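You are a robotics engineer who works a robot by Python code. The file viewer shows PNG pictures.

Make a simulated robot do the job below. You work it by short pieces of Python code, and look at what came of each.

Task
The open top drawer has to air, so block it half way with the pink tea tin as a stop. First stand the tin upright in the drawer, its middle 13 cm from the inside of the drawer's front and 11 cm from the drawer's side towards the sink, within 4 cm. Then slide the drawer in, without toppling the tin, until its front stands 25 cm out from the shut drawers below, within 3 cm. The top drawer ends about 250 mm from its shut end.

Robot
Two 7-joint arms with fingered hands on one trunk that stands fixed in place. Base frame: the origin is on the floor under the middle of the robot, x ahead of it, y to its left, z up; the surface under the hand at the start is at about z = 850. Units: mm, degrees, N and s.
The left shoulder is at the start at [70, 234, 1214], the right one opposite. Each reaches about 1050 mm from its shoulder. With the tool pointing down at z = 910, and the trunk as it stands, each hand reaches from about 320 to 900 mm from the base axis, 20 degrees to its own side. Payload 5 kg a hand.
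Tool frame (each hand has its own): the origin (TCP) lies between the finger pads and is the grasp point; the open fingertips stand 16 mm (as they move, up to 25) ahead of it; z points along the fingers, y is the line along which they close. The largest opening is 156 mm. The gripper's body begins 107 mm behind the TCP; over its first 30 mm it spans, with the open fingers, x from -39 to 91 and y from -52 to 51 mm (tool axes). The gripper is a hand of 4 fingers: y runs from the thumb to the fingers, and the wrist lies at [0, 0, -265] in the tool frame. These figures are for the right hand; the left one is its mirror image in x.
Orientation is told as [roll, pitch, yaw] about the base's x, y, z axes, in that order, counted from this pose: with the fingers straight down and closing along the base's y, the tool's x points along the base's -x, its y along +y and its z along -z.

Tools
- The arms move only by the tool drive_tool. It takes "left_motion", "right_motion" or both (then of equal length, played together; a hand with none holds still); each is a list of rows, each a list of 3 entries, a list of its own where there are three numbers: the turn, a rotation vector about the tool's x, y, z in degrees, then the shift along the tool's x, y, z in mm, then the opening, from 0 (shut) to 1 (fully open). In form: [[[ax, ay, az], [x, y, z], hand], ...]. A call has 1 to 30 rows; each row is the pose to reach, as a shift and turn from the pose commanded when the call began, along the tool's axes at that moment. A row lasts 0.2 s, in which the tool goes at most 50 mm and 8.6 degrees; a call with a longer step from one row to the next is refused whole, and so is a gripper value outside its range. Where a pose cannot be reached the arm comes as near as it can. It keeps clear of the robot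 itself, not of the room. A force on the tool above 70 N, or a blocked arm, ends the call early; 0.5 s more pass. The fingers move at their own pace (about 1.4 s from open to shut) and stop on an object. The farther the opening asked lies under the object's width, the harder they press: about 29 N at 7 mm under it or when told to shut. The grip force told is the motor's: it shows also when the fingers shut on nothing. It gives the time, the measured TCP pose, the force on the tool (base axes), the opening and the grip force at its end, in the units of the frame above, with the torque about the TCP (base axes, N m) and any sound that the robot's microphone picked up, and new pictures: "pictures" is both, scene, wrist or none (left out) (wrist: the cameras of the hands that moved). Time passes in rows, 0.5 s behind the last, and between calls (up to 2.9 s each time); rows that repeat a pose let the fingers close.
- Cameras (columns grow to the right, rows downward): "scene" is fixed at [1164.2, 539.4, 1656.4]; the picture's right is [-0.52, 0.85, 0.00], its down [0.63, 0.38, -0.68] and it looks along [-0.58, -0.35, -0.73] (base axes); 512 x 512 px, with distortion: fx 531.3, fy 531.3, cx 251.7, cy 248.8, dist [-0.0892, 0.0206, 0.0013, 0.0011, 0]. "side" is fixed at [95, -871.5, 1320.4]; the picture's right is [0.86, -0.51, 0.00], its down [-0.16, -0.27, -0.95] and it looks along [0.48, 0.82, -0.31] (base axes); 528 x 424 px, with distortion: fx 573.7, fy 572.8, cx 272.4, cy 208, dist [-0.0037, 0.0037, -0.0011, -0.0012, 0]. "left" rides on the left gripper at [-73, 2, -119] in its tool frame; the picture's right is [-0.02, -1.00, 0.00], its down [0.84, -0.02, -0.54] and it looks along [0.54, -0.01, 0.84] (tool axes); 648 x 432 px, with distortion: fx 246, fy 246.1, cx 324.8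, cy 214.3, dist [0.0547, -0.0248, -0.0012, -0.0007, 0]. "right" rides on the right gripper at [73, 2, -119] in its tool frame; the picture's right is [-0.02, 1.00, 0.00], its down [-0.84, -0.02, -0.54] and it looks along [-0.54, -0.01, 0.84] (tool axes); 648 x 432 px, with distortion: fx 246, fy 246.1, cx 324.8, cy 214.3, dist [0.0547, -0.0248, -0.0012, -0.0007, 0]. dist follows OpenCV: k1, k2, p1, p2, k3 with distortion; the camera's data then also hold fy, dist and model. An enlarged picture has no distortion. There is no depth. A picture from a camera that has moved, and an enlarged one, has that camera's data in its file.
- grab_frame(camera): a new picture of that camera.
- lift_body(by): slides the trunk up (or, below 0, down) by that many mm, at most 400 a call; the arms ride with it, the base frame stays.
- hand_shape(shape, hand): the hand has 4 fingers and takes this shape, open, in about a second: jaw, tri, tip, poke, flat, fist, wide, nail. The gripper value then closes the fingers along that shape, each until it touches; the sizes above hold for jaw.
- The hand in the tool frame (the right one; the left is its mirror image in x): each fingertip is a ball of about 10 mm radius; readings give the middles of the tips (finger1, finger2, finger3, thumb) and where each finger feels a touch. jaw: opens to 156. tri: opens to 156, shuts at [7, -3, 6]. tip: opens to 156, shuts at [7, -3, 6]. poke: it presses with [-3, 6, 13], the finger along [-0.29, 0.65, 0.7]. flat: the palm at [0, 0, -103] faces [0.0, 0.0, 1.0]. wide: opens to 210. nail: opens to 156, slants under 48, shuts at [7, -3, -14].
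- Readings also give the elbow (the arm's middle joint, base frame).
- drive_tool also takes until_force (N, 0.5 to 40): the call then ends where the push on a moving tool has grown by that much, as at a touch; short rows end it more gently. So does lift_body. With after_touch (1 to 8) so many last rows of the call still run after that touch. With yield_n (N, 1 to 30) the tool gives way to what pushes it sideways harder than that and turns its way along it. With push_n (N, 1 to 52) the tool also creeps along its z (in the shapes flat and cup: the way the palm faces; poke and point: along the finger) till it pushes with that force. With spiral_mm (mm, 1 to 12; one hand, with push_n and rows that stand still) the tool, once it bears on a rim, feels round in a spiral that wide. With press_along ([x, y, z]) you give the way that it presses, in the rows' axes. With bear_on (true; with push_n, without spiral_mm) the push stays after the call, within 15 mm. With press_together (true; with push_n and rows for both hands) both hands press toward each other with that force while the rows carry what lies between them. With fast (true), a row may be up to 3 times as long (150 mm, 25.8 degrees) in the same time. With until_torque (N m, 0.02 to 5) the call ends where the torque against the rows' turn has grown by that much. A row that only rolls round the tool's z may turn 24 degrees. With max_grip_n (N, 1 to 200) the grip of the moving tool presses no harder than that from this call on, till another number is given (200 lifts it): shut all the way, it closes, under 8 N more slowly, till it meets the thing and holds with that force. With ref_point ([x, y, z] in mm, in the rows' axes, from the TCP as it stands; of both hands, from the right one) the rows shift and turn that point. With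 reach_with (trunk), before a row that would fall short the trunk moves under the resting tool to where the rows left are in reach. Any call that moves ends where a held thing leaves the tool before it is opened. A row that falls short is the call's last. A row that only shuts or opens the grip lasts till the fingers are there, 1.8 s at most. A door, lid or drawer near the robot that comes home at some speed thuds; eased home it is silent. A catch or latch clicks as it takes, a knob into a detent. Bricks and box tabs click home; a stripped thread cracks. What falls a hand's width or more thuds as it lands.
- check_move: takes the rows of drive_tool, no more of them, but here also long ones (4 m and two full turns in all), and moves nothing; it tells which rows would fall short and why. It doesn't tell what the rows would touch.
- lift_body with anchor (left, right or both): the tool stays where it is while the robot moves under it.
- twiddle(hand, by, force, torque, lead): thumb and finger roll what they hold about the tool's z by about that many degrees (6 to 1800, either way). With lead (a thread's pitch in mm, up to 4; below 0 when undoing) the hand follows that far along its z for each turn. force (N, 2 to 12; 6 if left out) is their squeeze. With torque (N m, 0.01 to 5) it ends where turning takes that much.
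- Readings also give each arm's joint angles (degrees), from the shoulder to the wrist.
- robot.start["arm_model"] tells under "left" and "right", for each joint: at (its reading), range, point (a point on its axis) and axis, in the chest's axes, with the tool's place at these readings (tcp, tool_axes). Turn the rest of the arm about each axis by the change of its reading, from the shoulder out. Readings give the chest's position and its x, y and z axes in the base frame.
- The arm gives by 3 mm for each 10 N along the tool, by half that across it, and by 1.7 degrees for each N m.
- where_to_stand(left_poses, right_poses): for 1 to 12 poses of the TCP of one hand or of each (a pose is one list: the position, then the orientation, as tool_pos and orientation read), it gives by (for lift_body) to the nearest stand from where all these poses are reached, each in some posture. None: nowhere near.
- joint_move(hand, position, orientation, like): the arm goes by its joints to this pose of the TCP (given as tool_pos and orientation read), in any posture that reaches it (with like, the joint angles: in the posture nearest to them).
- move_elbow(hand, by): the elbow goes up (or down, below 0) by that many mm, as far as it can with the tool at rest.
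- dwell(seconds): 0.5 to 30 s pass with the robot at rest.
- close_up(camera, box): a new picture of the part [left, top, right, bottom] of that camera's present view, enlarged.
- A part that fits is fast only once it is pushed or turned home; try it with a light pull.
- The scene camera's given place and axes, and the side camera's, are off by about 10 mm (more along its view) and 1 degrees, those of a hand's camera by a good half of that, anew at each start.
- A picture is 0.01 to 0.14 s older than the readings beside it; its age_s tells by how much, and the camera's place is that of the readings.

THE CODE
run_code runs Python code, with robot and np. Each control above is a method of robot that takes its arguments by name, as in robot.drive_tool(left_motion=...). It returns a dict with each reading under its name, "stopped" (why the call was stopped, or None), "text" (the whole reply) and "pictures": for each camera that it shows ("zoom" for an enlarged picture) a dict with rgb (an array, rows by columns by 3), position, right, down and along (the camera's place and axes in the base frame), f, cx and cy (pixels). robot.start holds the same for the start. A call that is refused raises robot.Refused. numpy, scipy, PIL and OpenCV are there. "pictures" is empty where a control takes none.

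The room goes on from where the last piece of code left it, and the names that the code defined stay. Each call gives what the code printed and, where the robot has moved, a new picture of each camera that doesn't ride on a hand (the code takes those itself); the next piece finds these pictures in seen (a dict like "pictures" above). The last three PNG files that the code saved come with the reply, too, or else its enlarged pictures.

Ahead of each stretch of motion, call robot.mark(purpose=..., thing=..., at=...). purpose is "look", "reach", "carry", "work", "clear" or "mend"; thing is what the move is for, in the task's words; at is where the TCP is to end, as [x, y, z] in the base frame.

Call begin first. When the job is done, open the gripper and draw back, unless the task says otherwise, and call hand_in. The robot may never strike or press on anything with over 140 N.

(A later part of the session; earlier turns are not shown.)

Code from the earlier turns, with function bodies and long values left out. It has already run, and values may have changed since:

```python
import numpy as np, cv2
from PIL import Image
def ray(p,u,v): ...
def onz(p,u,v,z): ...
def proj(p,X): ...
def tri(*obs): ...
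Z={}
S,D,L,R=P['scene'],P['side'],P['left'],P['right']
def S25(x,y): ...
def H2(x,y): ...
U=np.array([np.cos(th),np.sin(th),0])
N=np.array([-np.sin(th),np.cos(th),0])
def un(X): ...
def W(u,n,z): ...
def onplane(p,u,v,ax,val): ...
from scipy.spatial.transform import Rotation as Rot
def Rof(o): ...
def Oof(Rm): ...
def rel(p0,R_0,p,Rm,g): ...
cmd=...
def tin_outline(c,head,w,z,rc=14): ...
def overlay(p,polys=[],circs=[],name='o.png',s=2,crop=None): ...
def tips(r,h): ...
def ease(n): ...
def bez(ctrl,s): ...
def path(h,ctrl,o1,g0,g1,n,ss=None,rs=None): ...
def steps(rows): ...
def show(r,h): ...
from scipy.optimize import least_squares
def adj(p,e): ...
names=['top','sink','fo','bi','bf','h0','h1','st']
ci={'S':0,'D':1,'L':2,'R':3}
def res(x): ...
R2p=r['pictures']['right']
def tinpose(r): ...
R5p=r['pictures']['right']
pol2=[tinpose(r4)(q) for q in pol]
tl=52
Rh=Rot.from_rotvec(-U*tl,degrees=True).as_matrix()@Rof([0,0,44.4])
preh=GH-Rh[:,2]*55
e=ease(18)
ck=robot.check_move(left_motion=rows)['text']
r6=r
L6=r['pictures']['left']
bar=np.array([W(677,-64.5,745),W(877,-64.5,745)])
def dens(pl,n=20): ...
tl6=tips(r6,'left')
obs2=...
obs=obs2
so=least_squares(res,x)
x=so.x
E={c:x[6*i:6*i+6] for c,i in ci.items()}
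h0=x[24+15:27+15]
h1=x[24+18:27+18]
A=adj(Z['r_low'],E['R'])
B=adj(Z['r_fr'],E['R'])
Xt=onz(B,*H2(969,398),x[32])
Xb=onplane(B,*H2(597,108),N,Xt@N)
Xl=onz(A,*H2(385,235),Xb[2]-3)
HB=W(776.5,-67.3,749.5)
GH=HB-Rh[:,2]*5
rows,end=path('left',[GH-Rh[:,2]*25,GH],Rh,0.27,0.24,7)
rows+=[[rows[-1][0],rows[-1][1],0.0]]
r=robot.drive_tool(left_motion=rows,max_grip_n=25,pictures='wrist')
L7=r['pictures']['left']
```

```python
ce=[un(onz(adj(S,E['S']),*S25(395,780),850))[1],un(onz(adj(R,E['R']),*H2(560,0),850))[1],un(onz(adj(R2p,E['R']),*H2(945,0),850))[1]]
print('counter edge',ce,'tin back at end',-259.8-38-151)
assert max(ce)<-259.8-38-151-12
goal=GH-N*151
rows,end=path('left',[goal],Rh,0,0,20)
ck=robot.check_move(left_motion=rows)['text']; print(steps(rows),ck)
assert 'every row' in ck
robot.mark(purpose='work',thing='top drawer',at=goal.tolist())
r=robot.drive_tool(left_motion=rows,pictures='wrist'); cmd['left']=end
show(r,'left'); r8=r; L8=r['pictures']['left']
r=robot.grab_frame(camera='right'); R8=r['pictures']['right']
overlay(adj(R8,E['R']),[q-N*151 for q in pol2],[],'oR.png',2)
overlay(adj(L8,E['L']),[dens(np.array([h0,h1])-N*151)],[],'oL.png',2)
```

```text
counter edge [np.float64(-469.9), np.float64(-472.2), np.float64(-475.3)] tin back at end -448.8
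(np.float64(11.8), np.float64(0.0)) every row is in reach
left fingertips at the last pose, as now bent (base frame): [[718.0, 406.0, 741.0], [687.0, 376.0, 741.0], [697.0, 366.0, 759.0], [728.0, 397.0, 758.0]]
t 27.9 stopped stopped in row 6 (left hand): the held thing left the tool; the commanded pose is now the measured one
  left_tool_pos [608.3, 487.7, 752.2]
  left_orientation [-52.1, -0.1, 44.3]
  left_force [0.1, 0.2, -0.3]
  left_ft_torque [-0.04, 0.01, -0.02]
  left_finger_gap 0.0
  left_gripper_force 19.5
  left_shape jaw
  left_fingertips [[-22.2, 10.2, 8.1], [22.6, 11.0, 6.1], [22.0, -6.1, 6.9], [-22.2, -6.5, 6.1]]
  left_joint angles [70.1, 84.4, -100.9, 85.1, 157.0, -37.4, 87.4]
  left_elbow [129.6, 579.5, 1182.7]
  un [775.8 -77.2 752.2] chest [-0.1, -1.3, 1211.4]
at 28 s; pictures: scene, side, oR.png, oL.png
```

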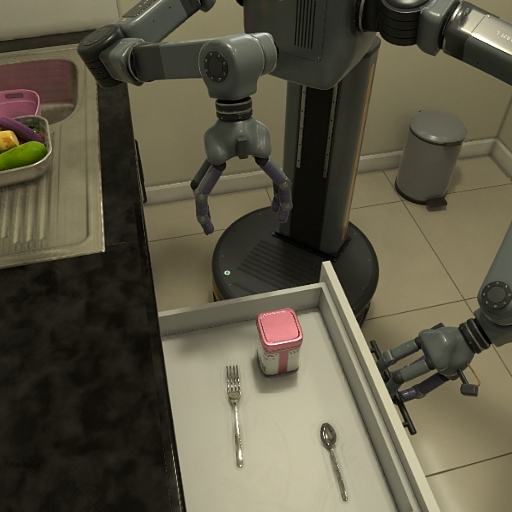

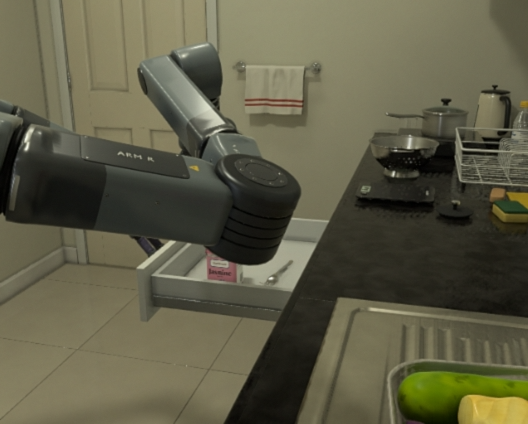

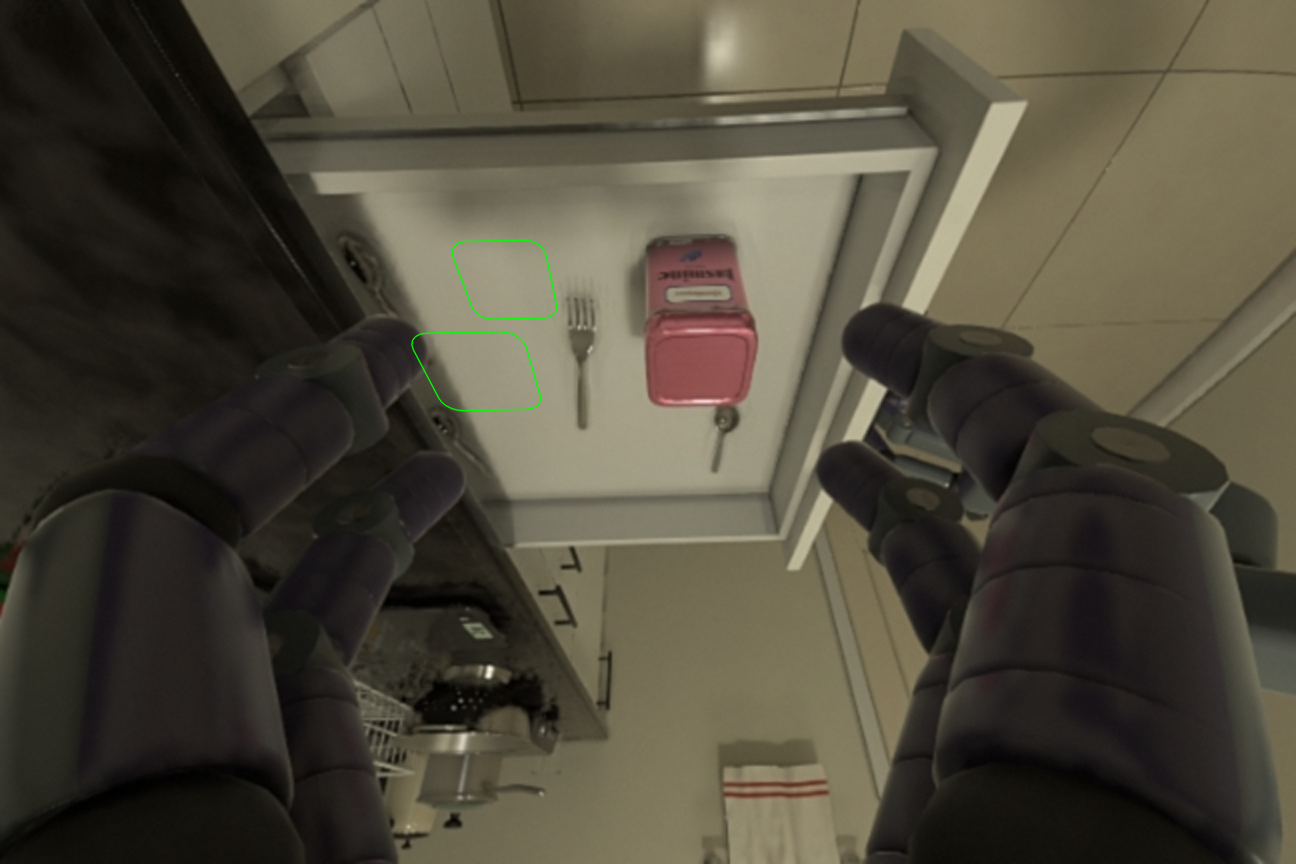

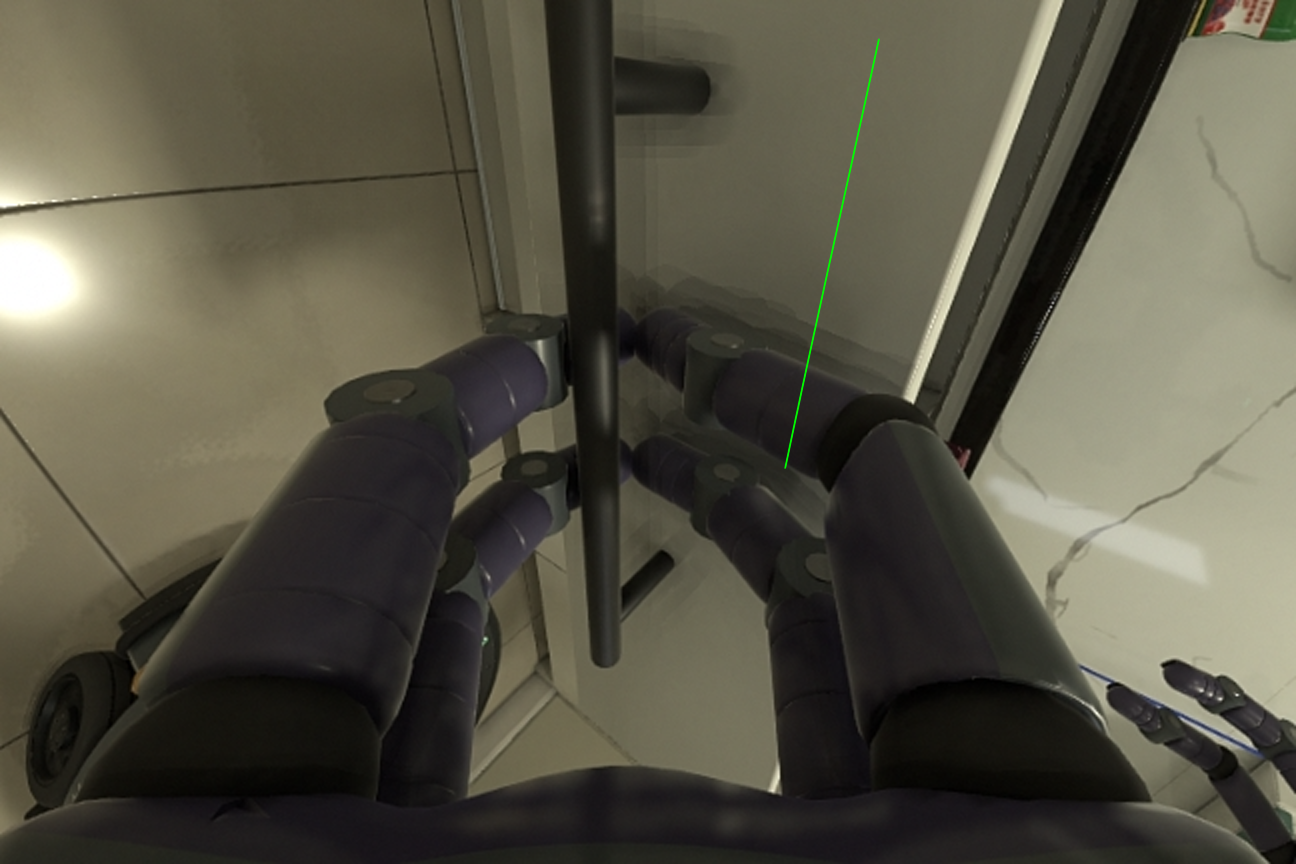

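```python
q=adj(R8,E['R']); q5=adj(R5p,E['R'])
print('front corner now',un(onz(q,*H2(1027,102),812.9)),'before',un(onz(q5,*H2(1011,101),812.9)))
print('tin top',un(onz(q,*H2(700,368),833)))
ql=adj(L8,E['L'])
print('bar',un(onz(ql,*H2(604,662),750)),un(onz(ql,*H2(586,200),750)))
print('post foot',un(onz(ql,*H2(705,88),750)))
for t in tips(r8,'left'): print(un(t))
Xb=onz(ql,*H2(592,330),750); print('bar in tool',Rof(r8['left_orientation']).T@(Xb-r8['left_tool_pos']))
```

```text
front corner now [ 504.8 -100.4  812.9] before [ 504.4 -108.   812.9]
tin top [ 655.3 -253.   833. ]
bar [677.9 -59.8 750. ] [837.3 -59.8 750. ]
post foot [ 857.3 -101.4  750. ]
[798.1 -77.3 739.2]
[753.3 -75.2 739.7]
[753.8 -86.3 752.7]
[798.  -86.  753.6]
bar in tool [-33.7379387   12.38380801 -12.2304405 ]
at 28 s; pictures: none, as the robot has not moved
```

```python
cmd['left']=(np.array(r8['left_tool_pos']),Rof(r8['left_orientation']))
goal=cmd['left'][0]-N*161
v=np.ones(30); v[:3]=[.3,.55,.8]; v[-3:]=[.8,.55,.3]; ss=np.cumsum(v)/v.sum()
rows,end=path('left',[goal],cmd['left'][1],0,0,30,ss=ss)
ck=robot.check_move(left_motion=rows)['text']; print(steps(rows),ck)
assert 'every row' in ck
robot.mark(purpose='work',thing='top drawer',at=goal.tolist())
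r=robot.drive_tool(left_motion=rows,until_force=30,pictures='wrist'); cmd['left']=end
show(r,'left'); r9=r; L9=r['pictures']['left']
r=robot.grab_frame(camera='right'); R9=r['pictures']['right']
overlay(adj(R9,E['R']),[q-N*151 for q in pol2],[],'oR.png',2)
overlay(adj(L9,E['L']),[dens(np.array([h0,h1])-N*151)],[],'oL.png',2)
```

```text
(np.float64(5.9), np.float64(0.0)) every row is in reach
left fingertips at the last pose, as now bent (base frame): [[737.0, 388.0, 738.0], [704.0, 359.0, 738.0], [712.0, 351.0, 752.0], [743.0, 381.0, 752.0]]
t 35.2 stopped None
  left_tool_pos [719.8, 375.3, 751.1]
  left_orientation [-52.2, 0.1, 44.3]
  left_force [-2.8, 3.1, -0.1]
  left_ft_torque [-0.13, -0.09, -0.08]
  left_finger_gap 0.0
  left_gripper_force 25.2
  left_shape jaw
  left_fingertips [[-21.9, 7.9, 6.0], [22.1, 8.0, 4.8], [22.6, -3.3, 5.6], [-21.7, -5.0, 4.3]]
  left_touch [None, None, [21.6, -31.1, -2.1], None]
  left_joint angles [72.7, 68.5, -100.3, 82.1, 146.2, -28.0, 103.9]
  left_elbow [219.0, 548.3, 1160.1]
  un [ 776.9 -235.5  751.1] chest [-0.2, -0.7, 1211.3]
at 35 s; pictures: scene, side, oR.png, oL.png
```

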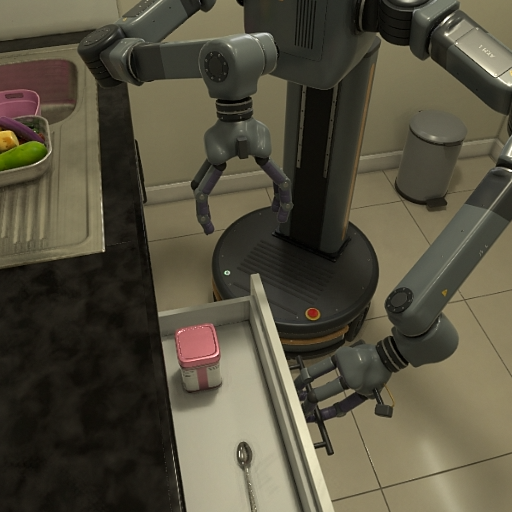

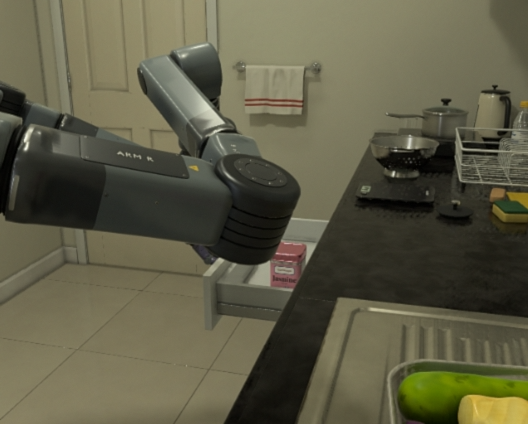

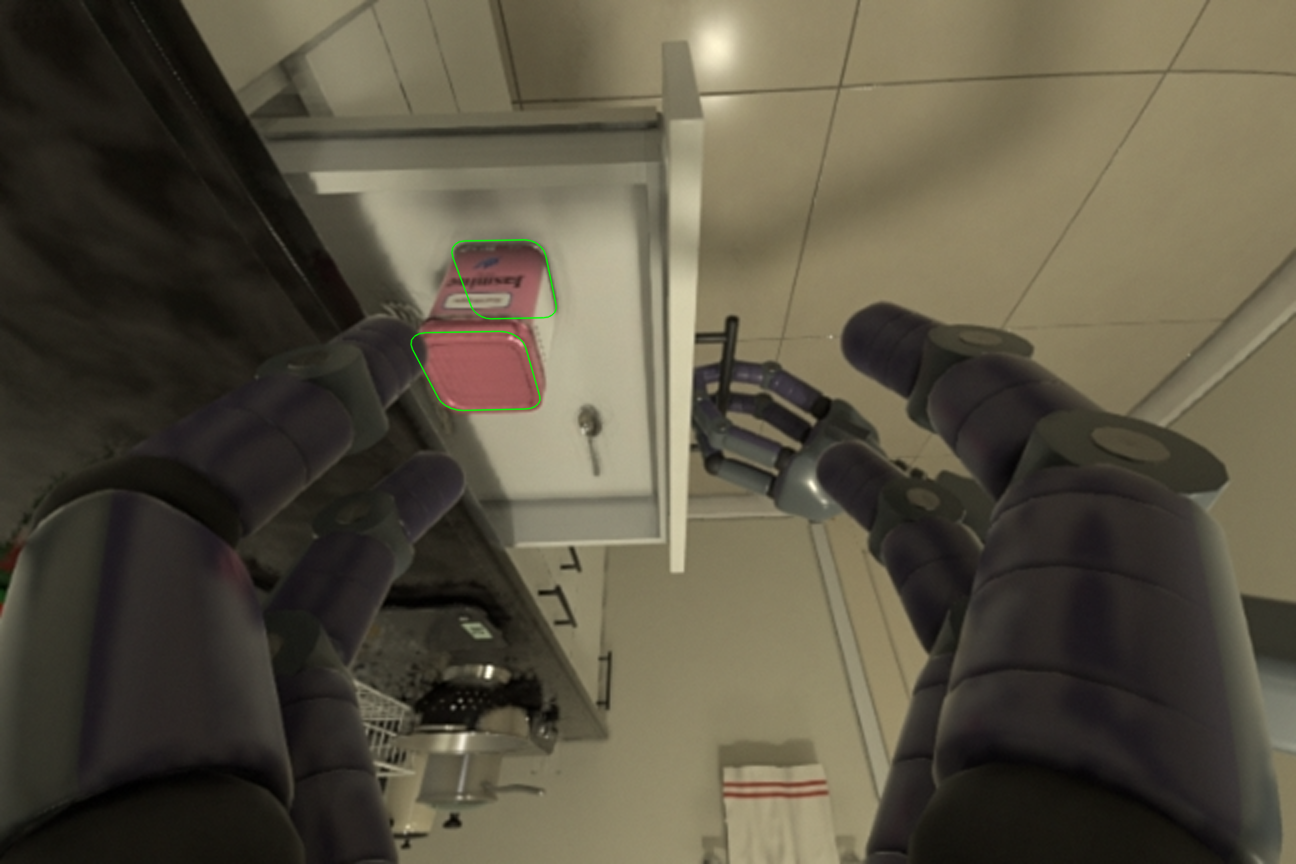

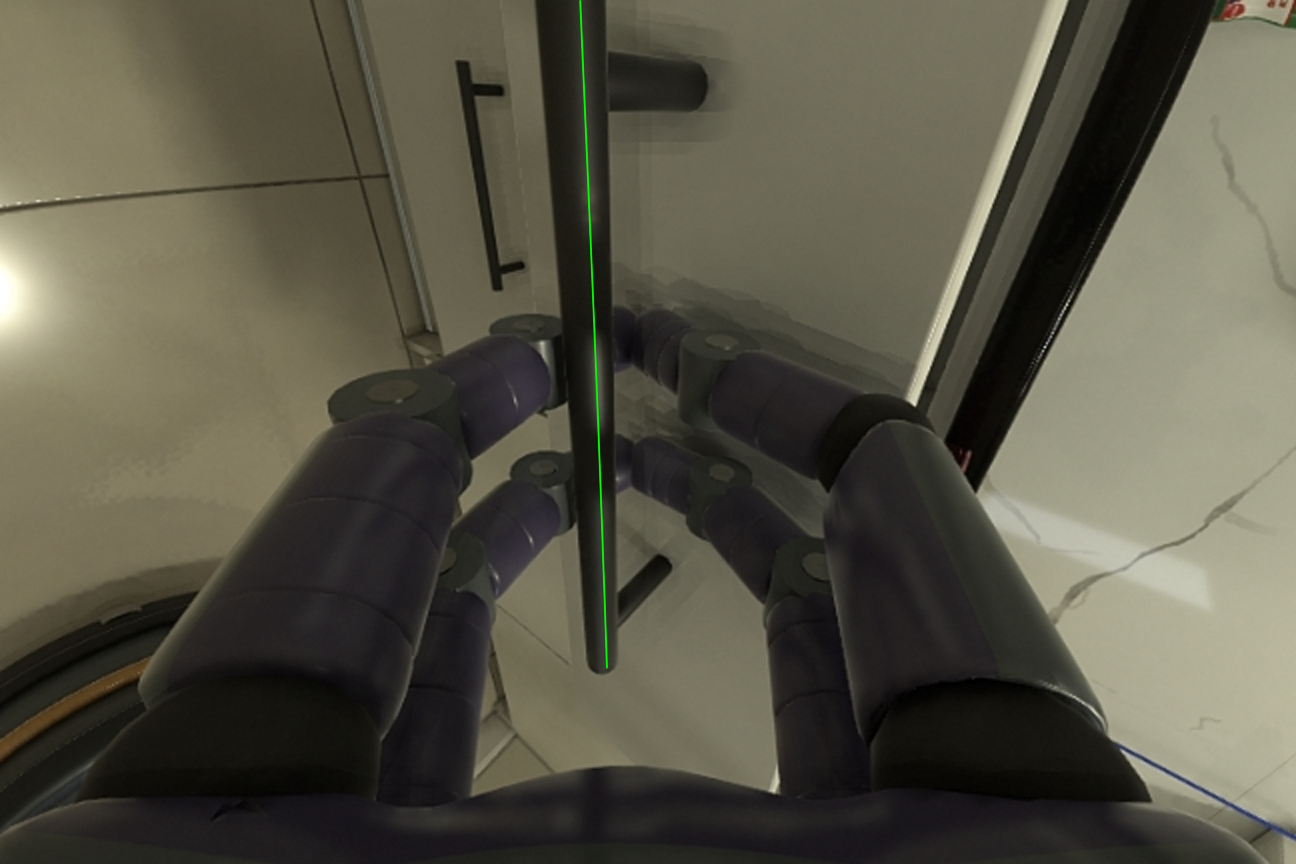

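```python
r=robot.close_up(camera='right',box=[100,0,380,110]); Z['r9']=r['pictures']['zoom']
r=robot.close_up(camera='left',box=[190,10,330,160]); Z['l9']=r['pictures']['zoom']
Image.fromarray(Z['r9']['rgb']).resize((1296,872),Image.LANCZOS).save('a.png')
Image.fromarray(Z['l9']['rgb']).resize((1296,872),Image.LANCZOS).save('b.png')
q=adj(R9,E['R']); ql=adj(L9,E['L'])
print('front corner',un(onz(q,*H2(704,119),812.9)),'lower drawer corner',un(onz(q,*H2(301,54),679)))
print('top bar',un(onz(ql,*H2(602,668),750)))
print('low bar ends',un(onplane(ql,*H2(497,289),U,677)),un(onplane(ql,*H2(462,62),U,877)))
for nn in (-455,-467,-480): print(nn,un(onplane(ql,*H2(497,289),N,nn)),un(onplane(ql,*H2(462,62),N,nn)))
```

```text
front corner [ 506.1 -257.3  812.9] lower drawer corner [ 507.2 -515.5  679. ]
top bar [ 679.5 -216.5  750. ]
low bar ends [ 677.  -483.7  343.6] [ 877.  -413.3  440.7]
-455 [ 691.8 -455.   383.8] [ 880.3 -455.   382.1]
-467 [ 685.6 -467.   367. ] [ 881.3 -467.   365.2]
-480 [ 678.9 -480.   348.8] [ 882.3 -480.   346.9]
at 35 s; pictures: a.png, b.png
```

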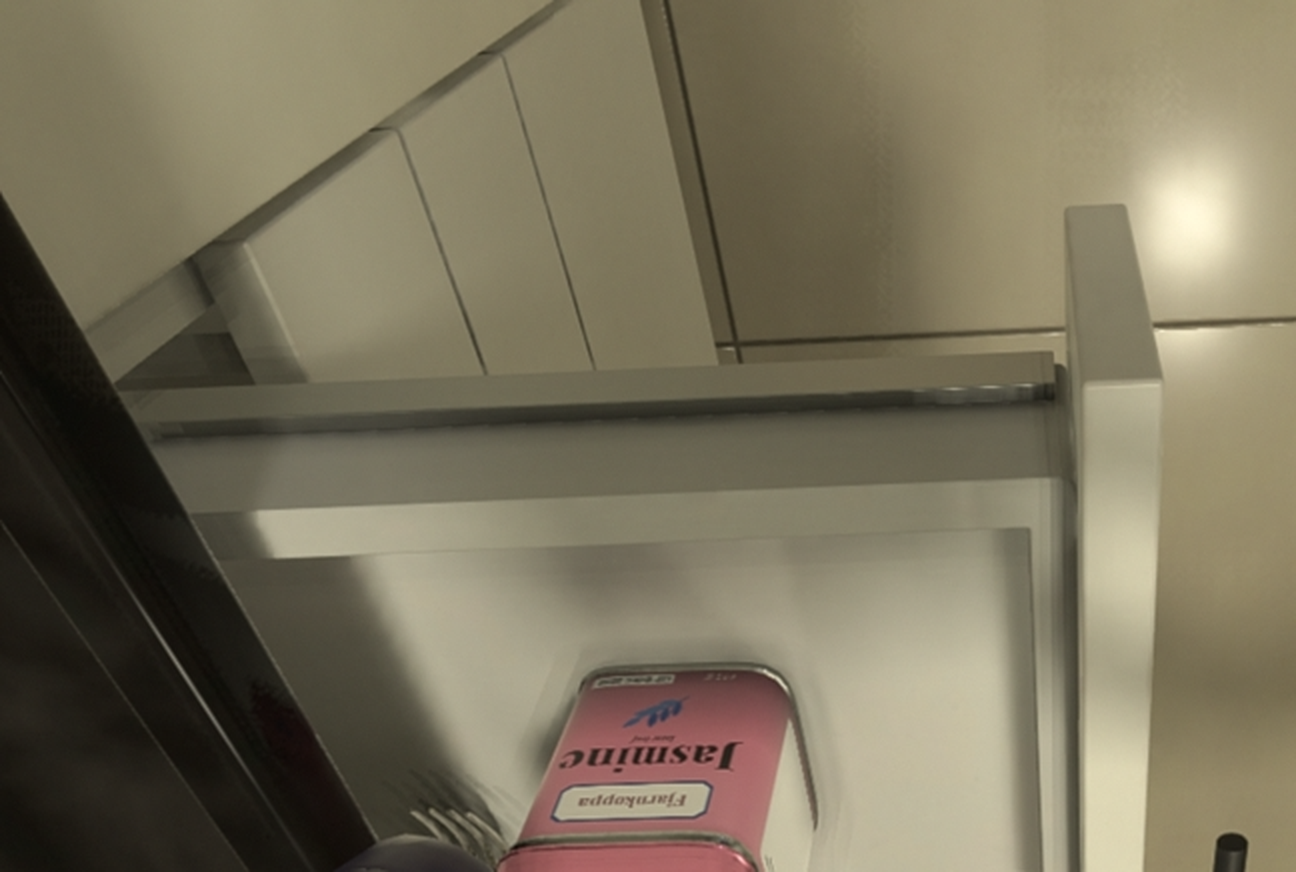

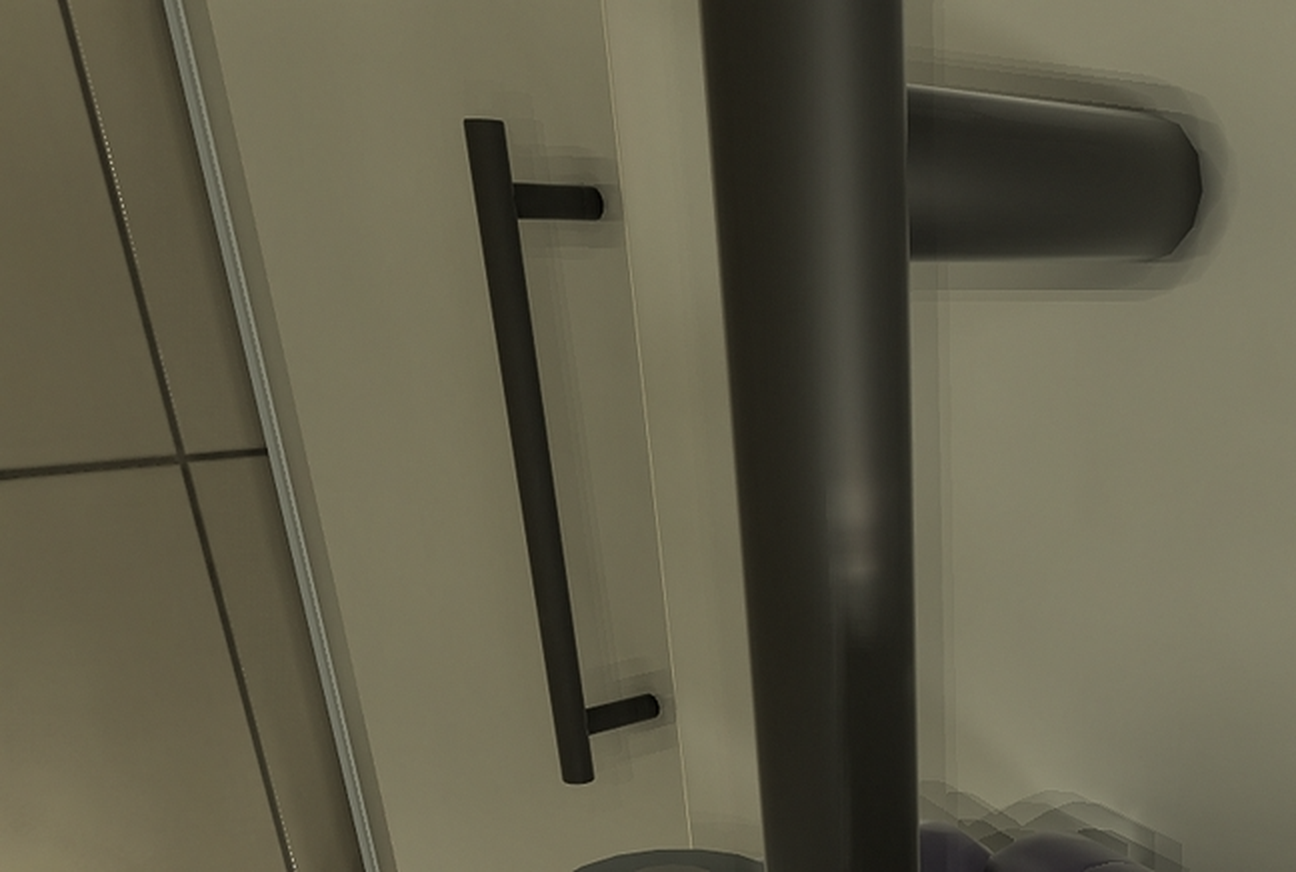

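```python
p0,R_0=np.array(r9['left_tool_pos']),cmd['left'][1]
print('cmd-meas',un(cmd['left'][0]-p0))
z=[0,0,0]
rows=[[z,[0,6,-2.5],0.05],[z,[0,11,-5],0.14],[z,[0,13,-10],0.22],[z,[0,13,-20],0.27],[z,[0,13,-35],0.30],[z,[0,12,-56],0.36],[z,[0,9,-82],0.46],[z,[0,4,-110],0.58],[z,[0,-2,-135],0.68],[z,[0,-7,-153],0.76],[z,[0,-10,-163],0.8],[z,[0,-11,-166],0.8]]
endp=cmd['left'][0]+R_0@np.array(rows[-1][1]); ck=robot.check_move(left_motion=rows)['text']; print(un(endp),ck)
assert 'every row' in ck
robot.mark(purpose='clear',thing='top drawer',at=endp.tolist())
r=robot.drive_tool(left_motion=rows,pictures='wrist'); cmd['left']=(endp,R_0)
show(r,'left'); r10=r; L10=r['pictures']['left']
r=robot.grab_frame(camera='right'); R10=r['pictures']['right']
overlay(adj(R10,E['R']),[q-N*151 for q in pol2],[],'oR.png',2)
overlay(adj(L10,E['L']),[dens(np.array([h0,h1])-N*151)],[],'oL.png',2)
r=robot.close_up(camera='scene',box=[130,250,370,490]); Z['s10']=r['pictures']['zoom']; Image.fromarray(Z['s10']['rgb']).resize((1024,1024),Image.LANCZOS).save('s10.png')
```

```text
cmd-meas [-1.  -2.7  1.1]
[ 775.9 -113.9  862.9] every row is in reach
left fingertips at the last pose, as now bent (base frame): [[650.0, 476.0, 852.0], [618.0, 446.0, 852.0], [624.0, 441.0, 862.0], [655.0, 472.0, 863.0]]
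t 38.1 stopped None
  left_tool_pos [635.2, 459.5, 862.9]
  left_orientation [-51.9, 0.1, 44.4]
  left_force [0.6, 0.1, 0.4]
  left_ft_torque [-0.01, -0.01, -0.02]
  left_finger_gap 120.8
  left_gripper_force 0.1
  left_shape jaw
  left_fingertips [[-22.8, 71.9, 6.9], [22.1, 71.9, 6.9], [22.8, -71.8, 7.4], [-21.7, -71.8, 6.1]]
  left_joint angles [78.0, 91.1, -95.5, 98.6, 137.6, -38.9, 111.6]
  left_elbow [95.6, 587.0, 1204.4]
  un [ 775.3 -116.1  862.9] chest [0.1, -0.9, 1211.3]
at 38 s; pictures: scene, side, oR.png, oL.png, s10.png
```

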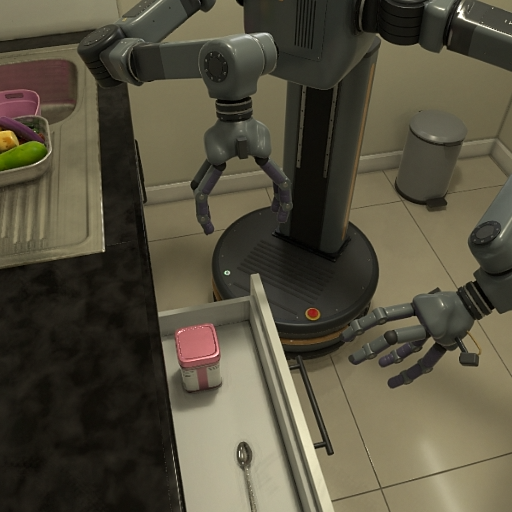

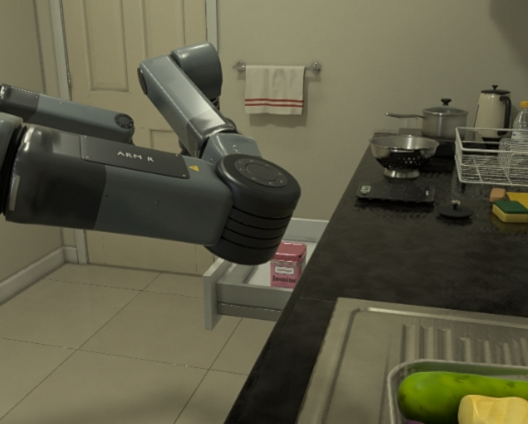

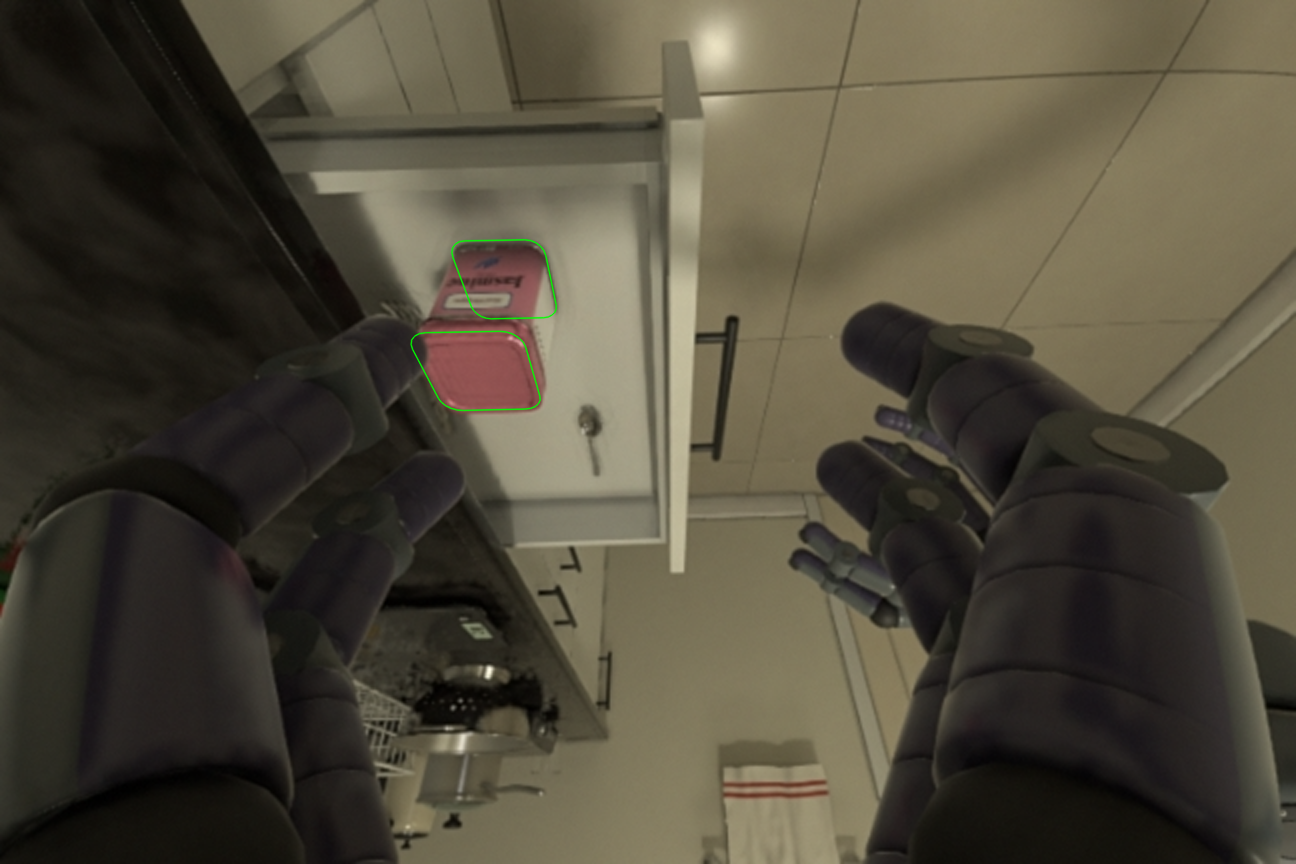

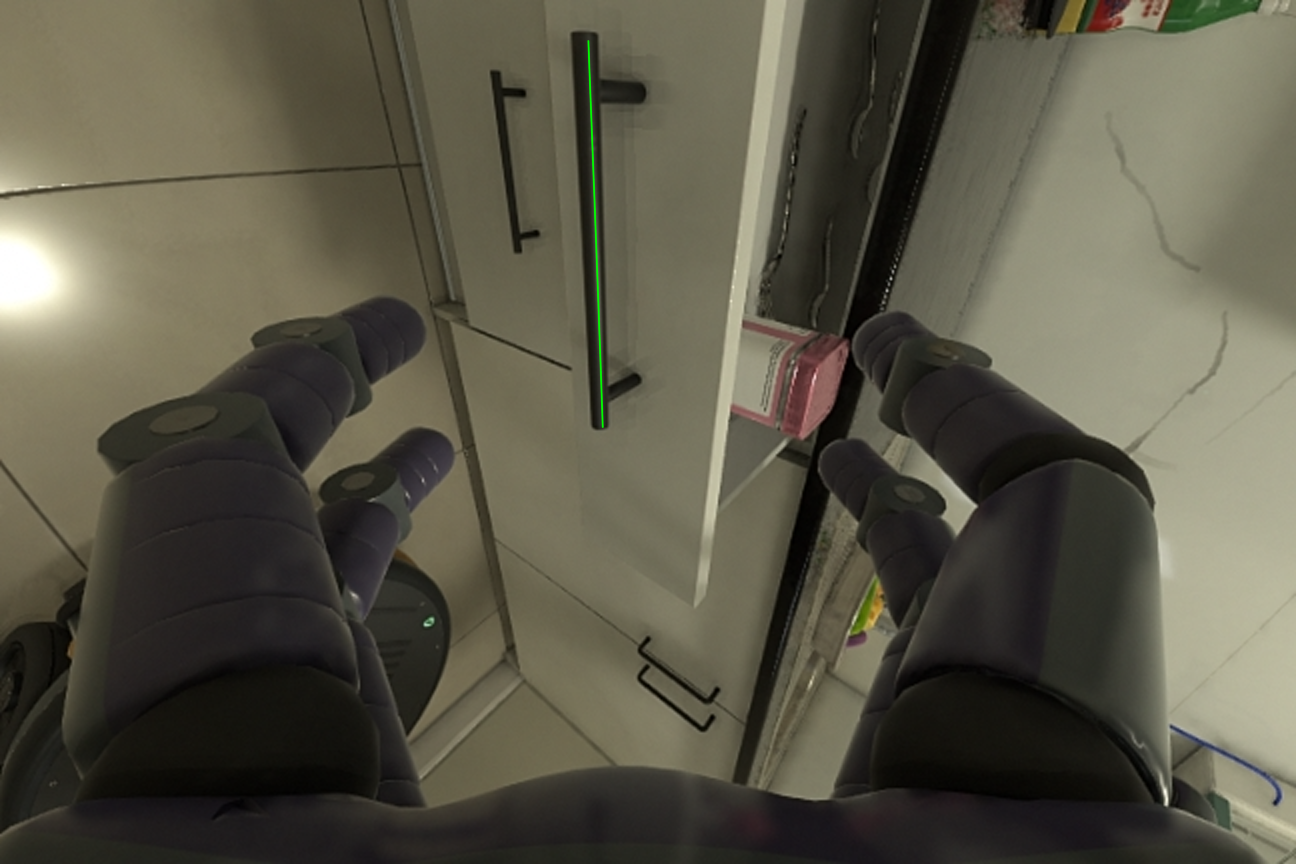

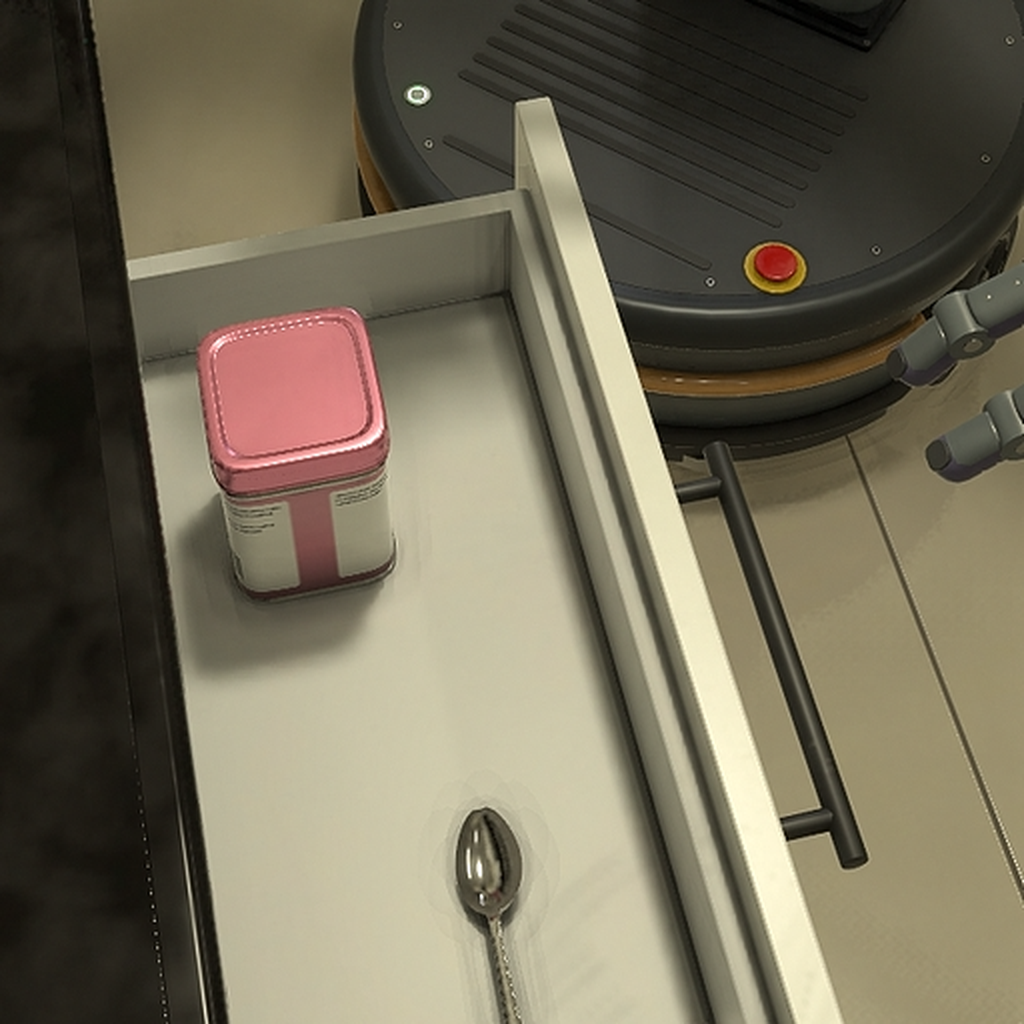

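```python
s=adj(Z['s10'],E['S']); q=adj(R10,E['R']); ql=adj(L10,E['L'])
tt,_=tri((s,*H2(291,387)),(q,*H2(481,373))); bi,_2=tri((s,*H2(511,208)),(q,*H2(645,184))); fo,_3=tri((s,*H2(549,97)),(q,*H2(704,119)),(ql,*H2(696,604)))
print('tin top',un(tt),_,'inner corner',un(bi),_2,'front corner',un(fo),_3)
print('tin from front inside',(bi-tt)@N,'from sink side',(tt-bi)@U,'front out',fo@N-(-511.5))
a=onz(ql,*H2(599,427),750); 
for nn in (-460,-470,-480): print(nn,np.linalg.norm(onplane(ql,*H2(518,251),N,nn)-onplane(ql,*H2(495,71),N,nn)).round(1))
print('top bar',un(a),np.linalg.norm(a-onz(ql,*H2(585,34),750)).round(1))
```

```text
tin top [ 656.3 -408.6  831.6] [0.9, 0.9] inner corner [ 548.1 -286.9  787.1] [1.2, 1.2] front corner [ 506.5 -258.1  813.9] [1.9, 0.9, 2.6]
tin from front inside 121.69886777922122 from sink side 108.12416742456621 front out 253.3929933090758
-460 192.8
-470 197.2
-480 201.6
top bar [ 678.7 -215.8  750. ] 199.2
at 38 s; pictures: none, as the robot has not moved
```

Request:
hand_in()

```text
Handed in.
```

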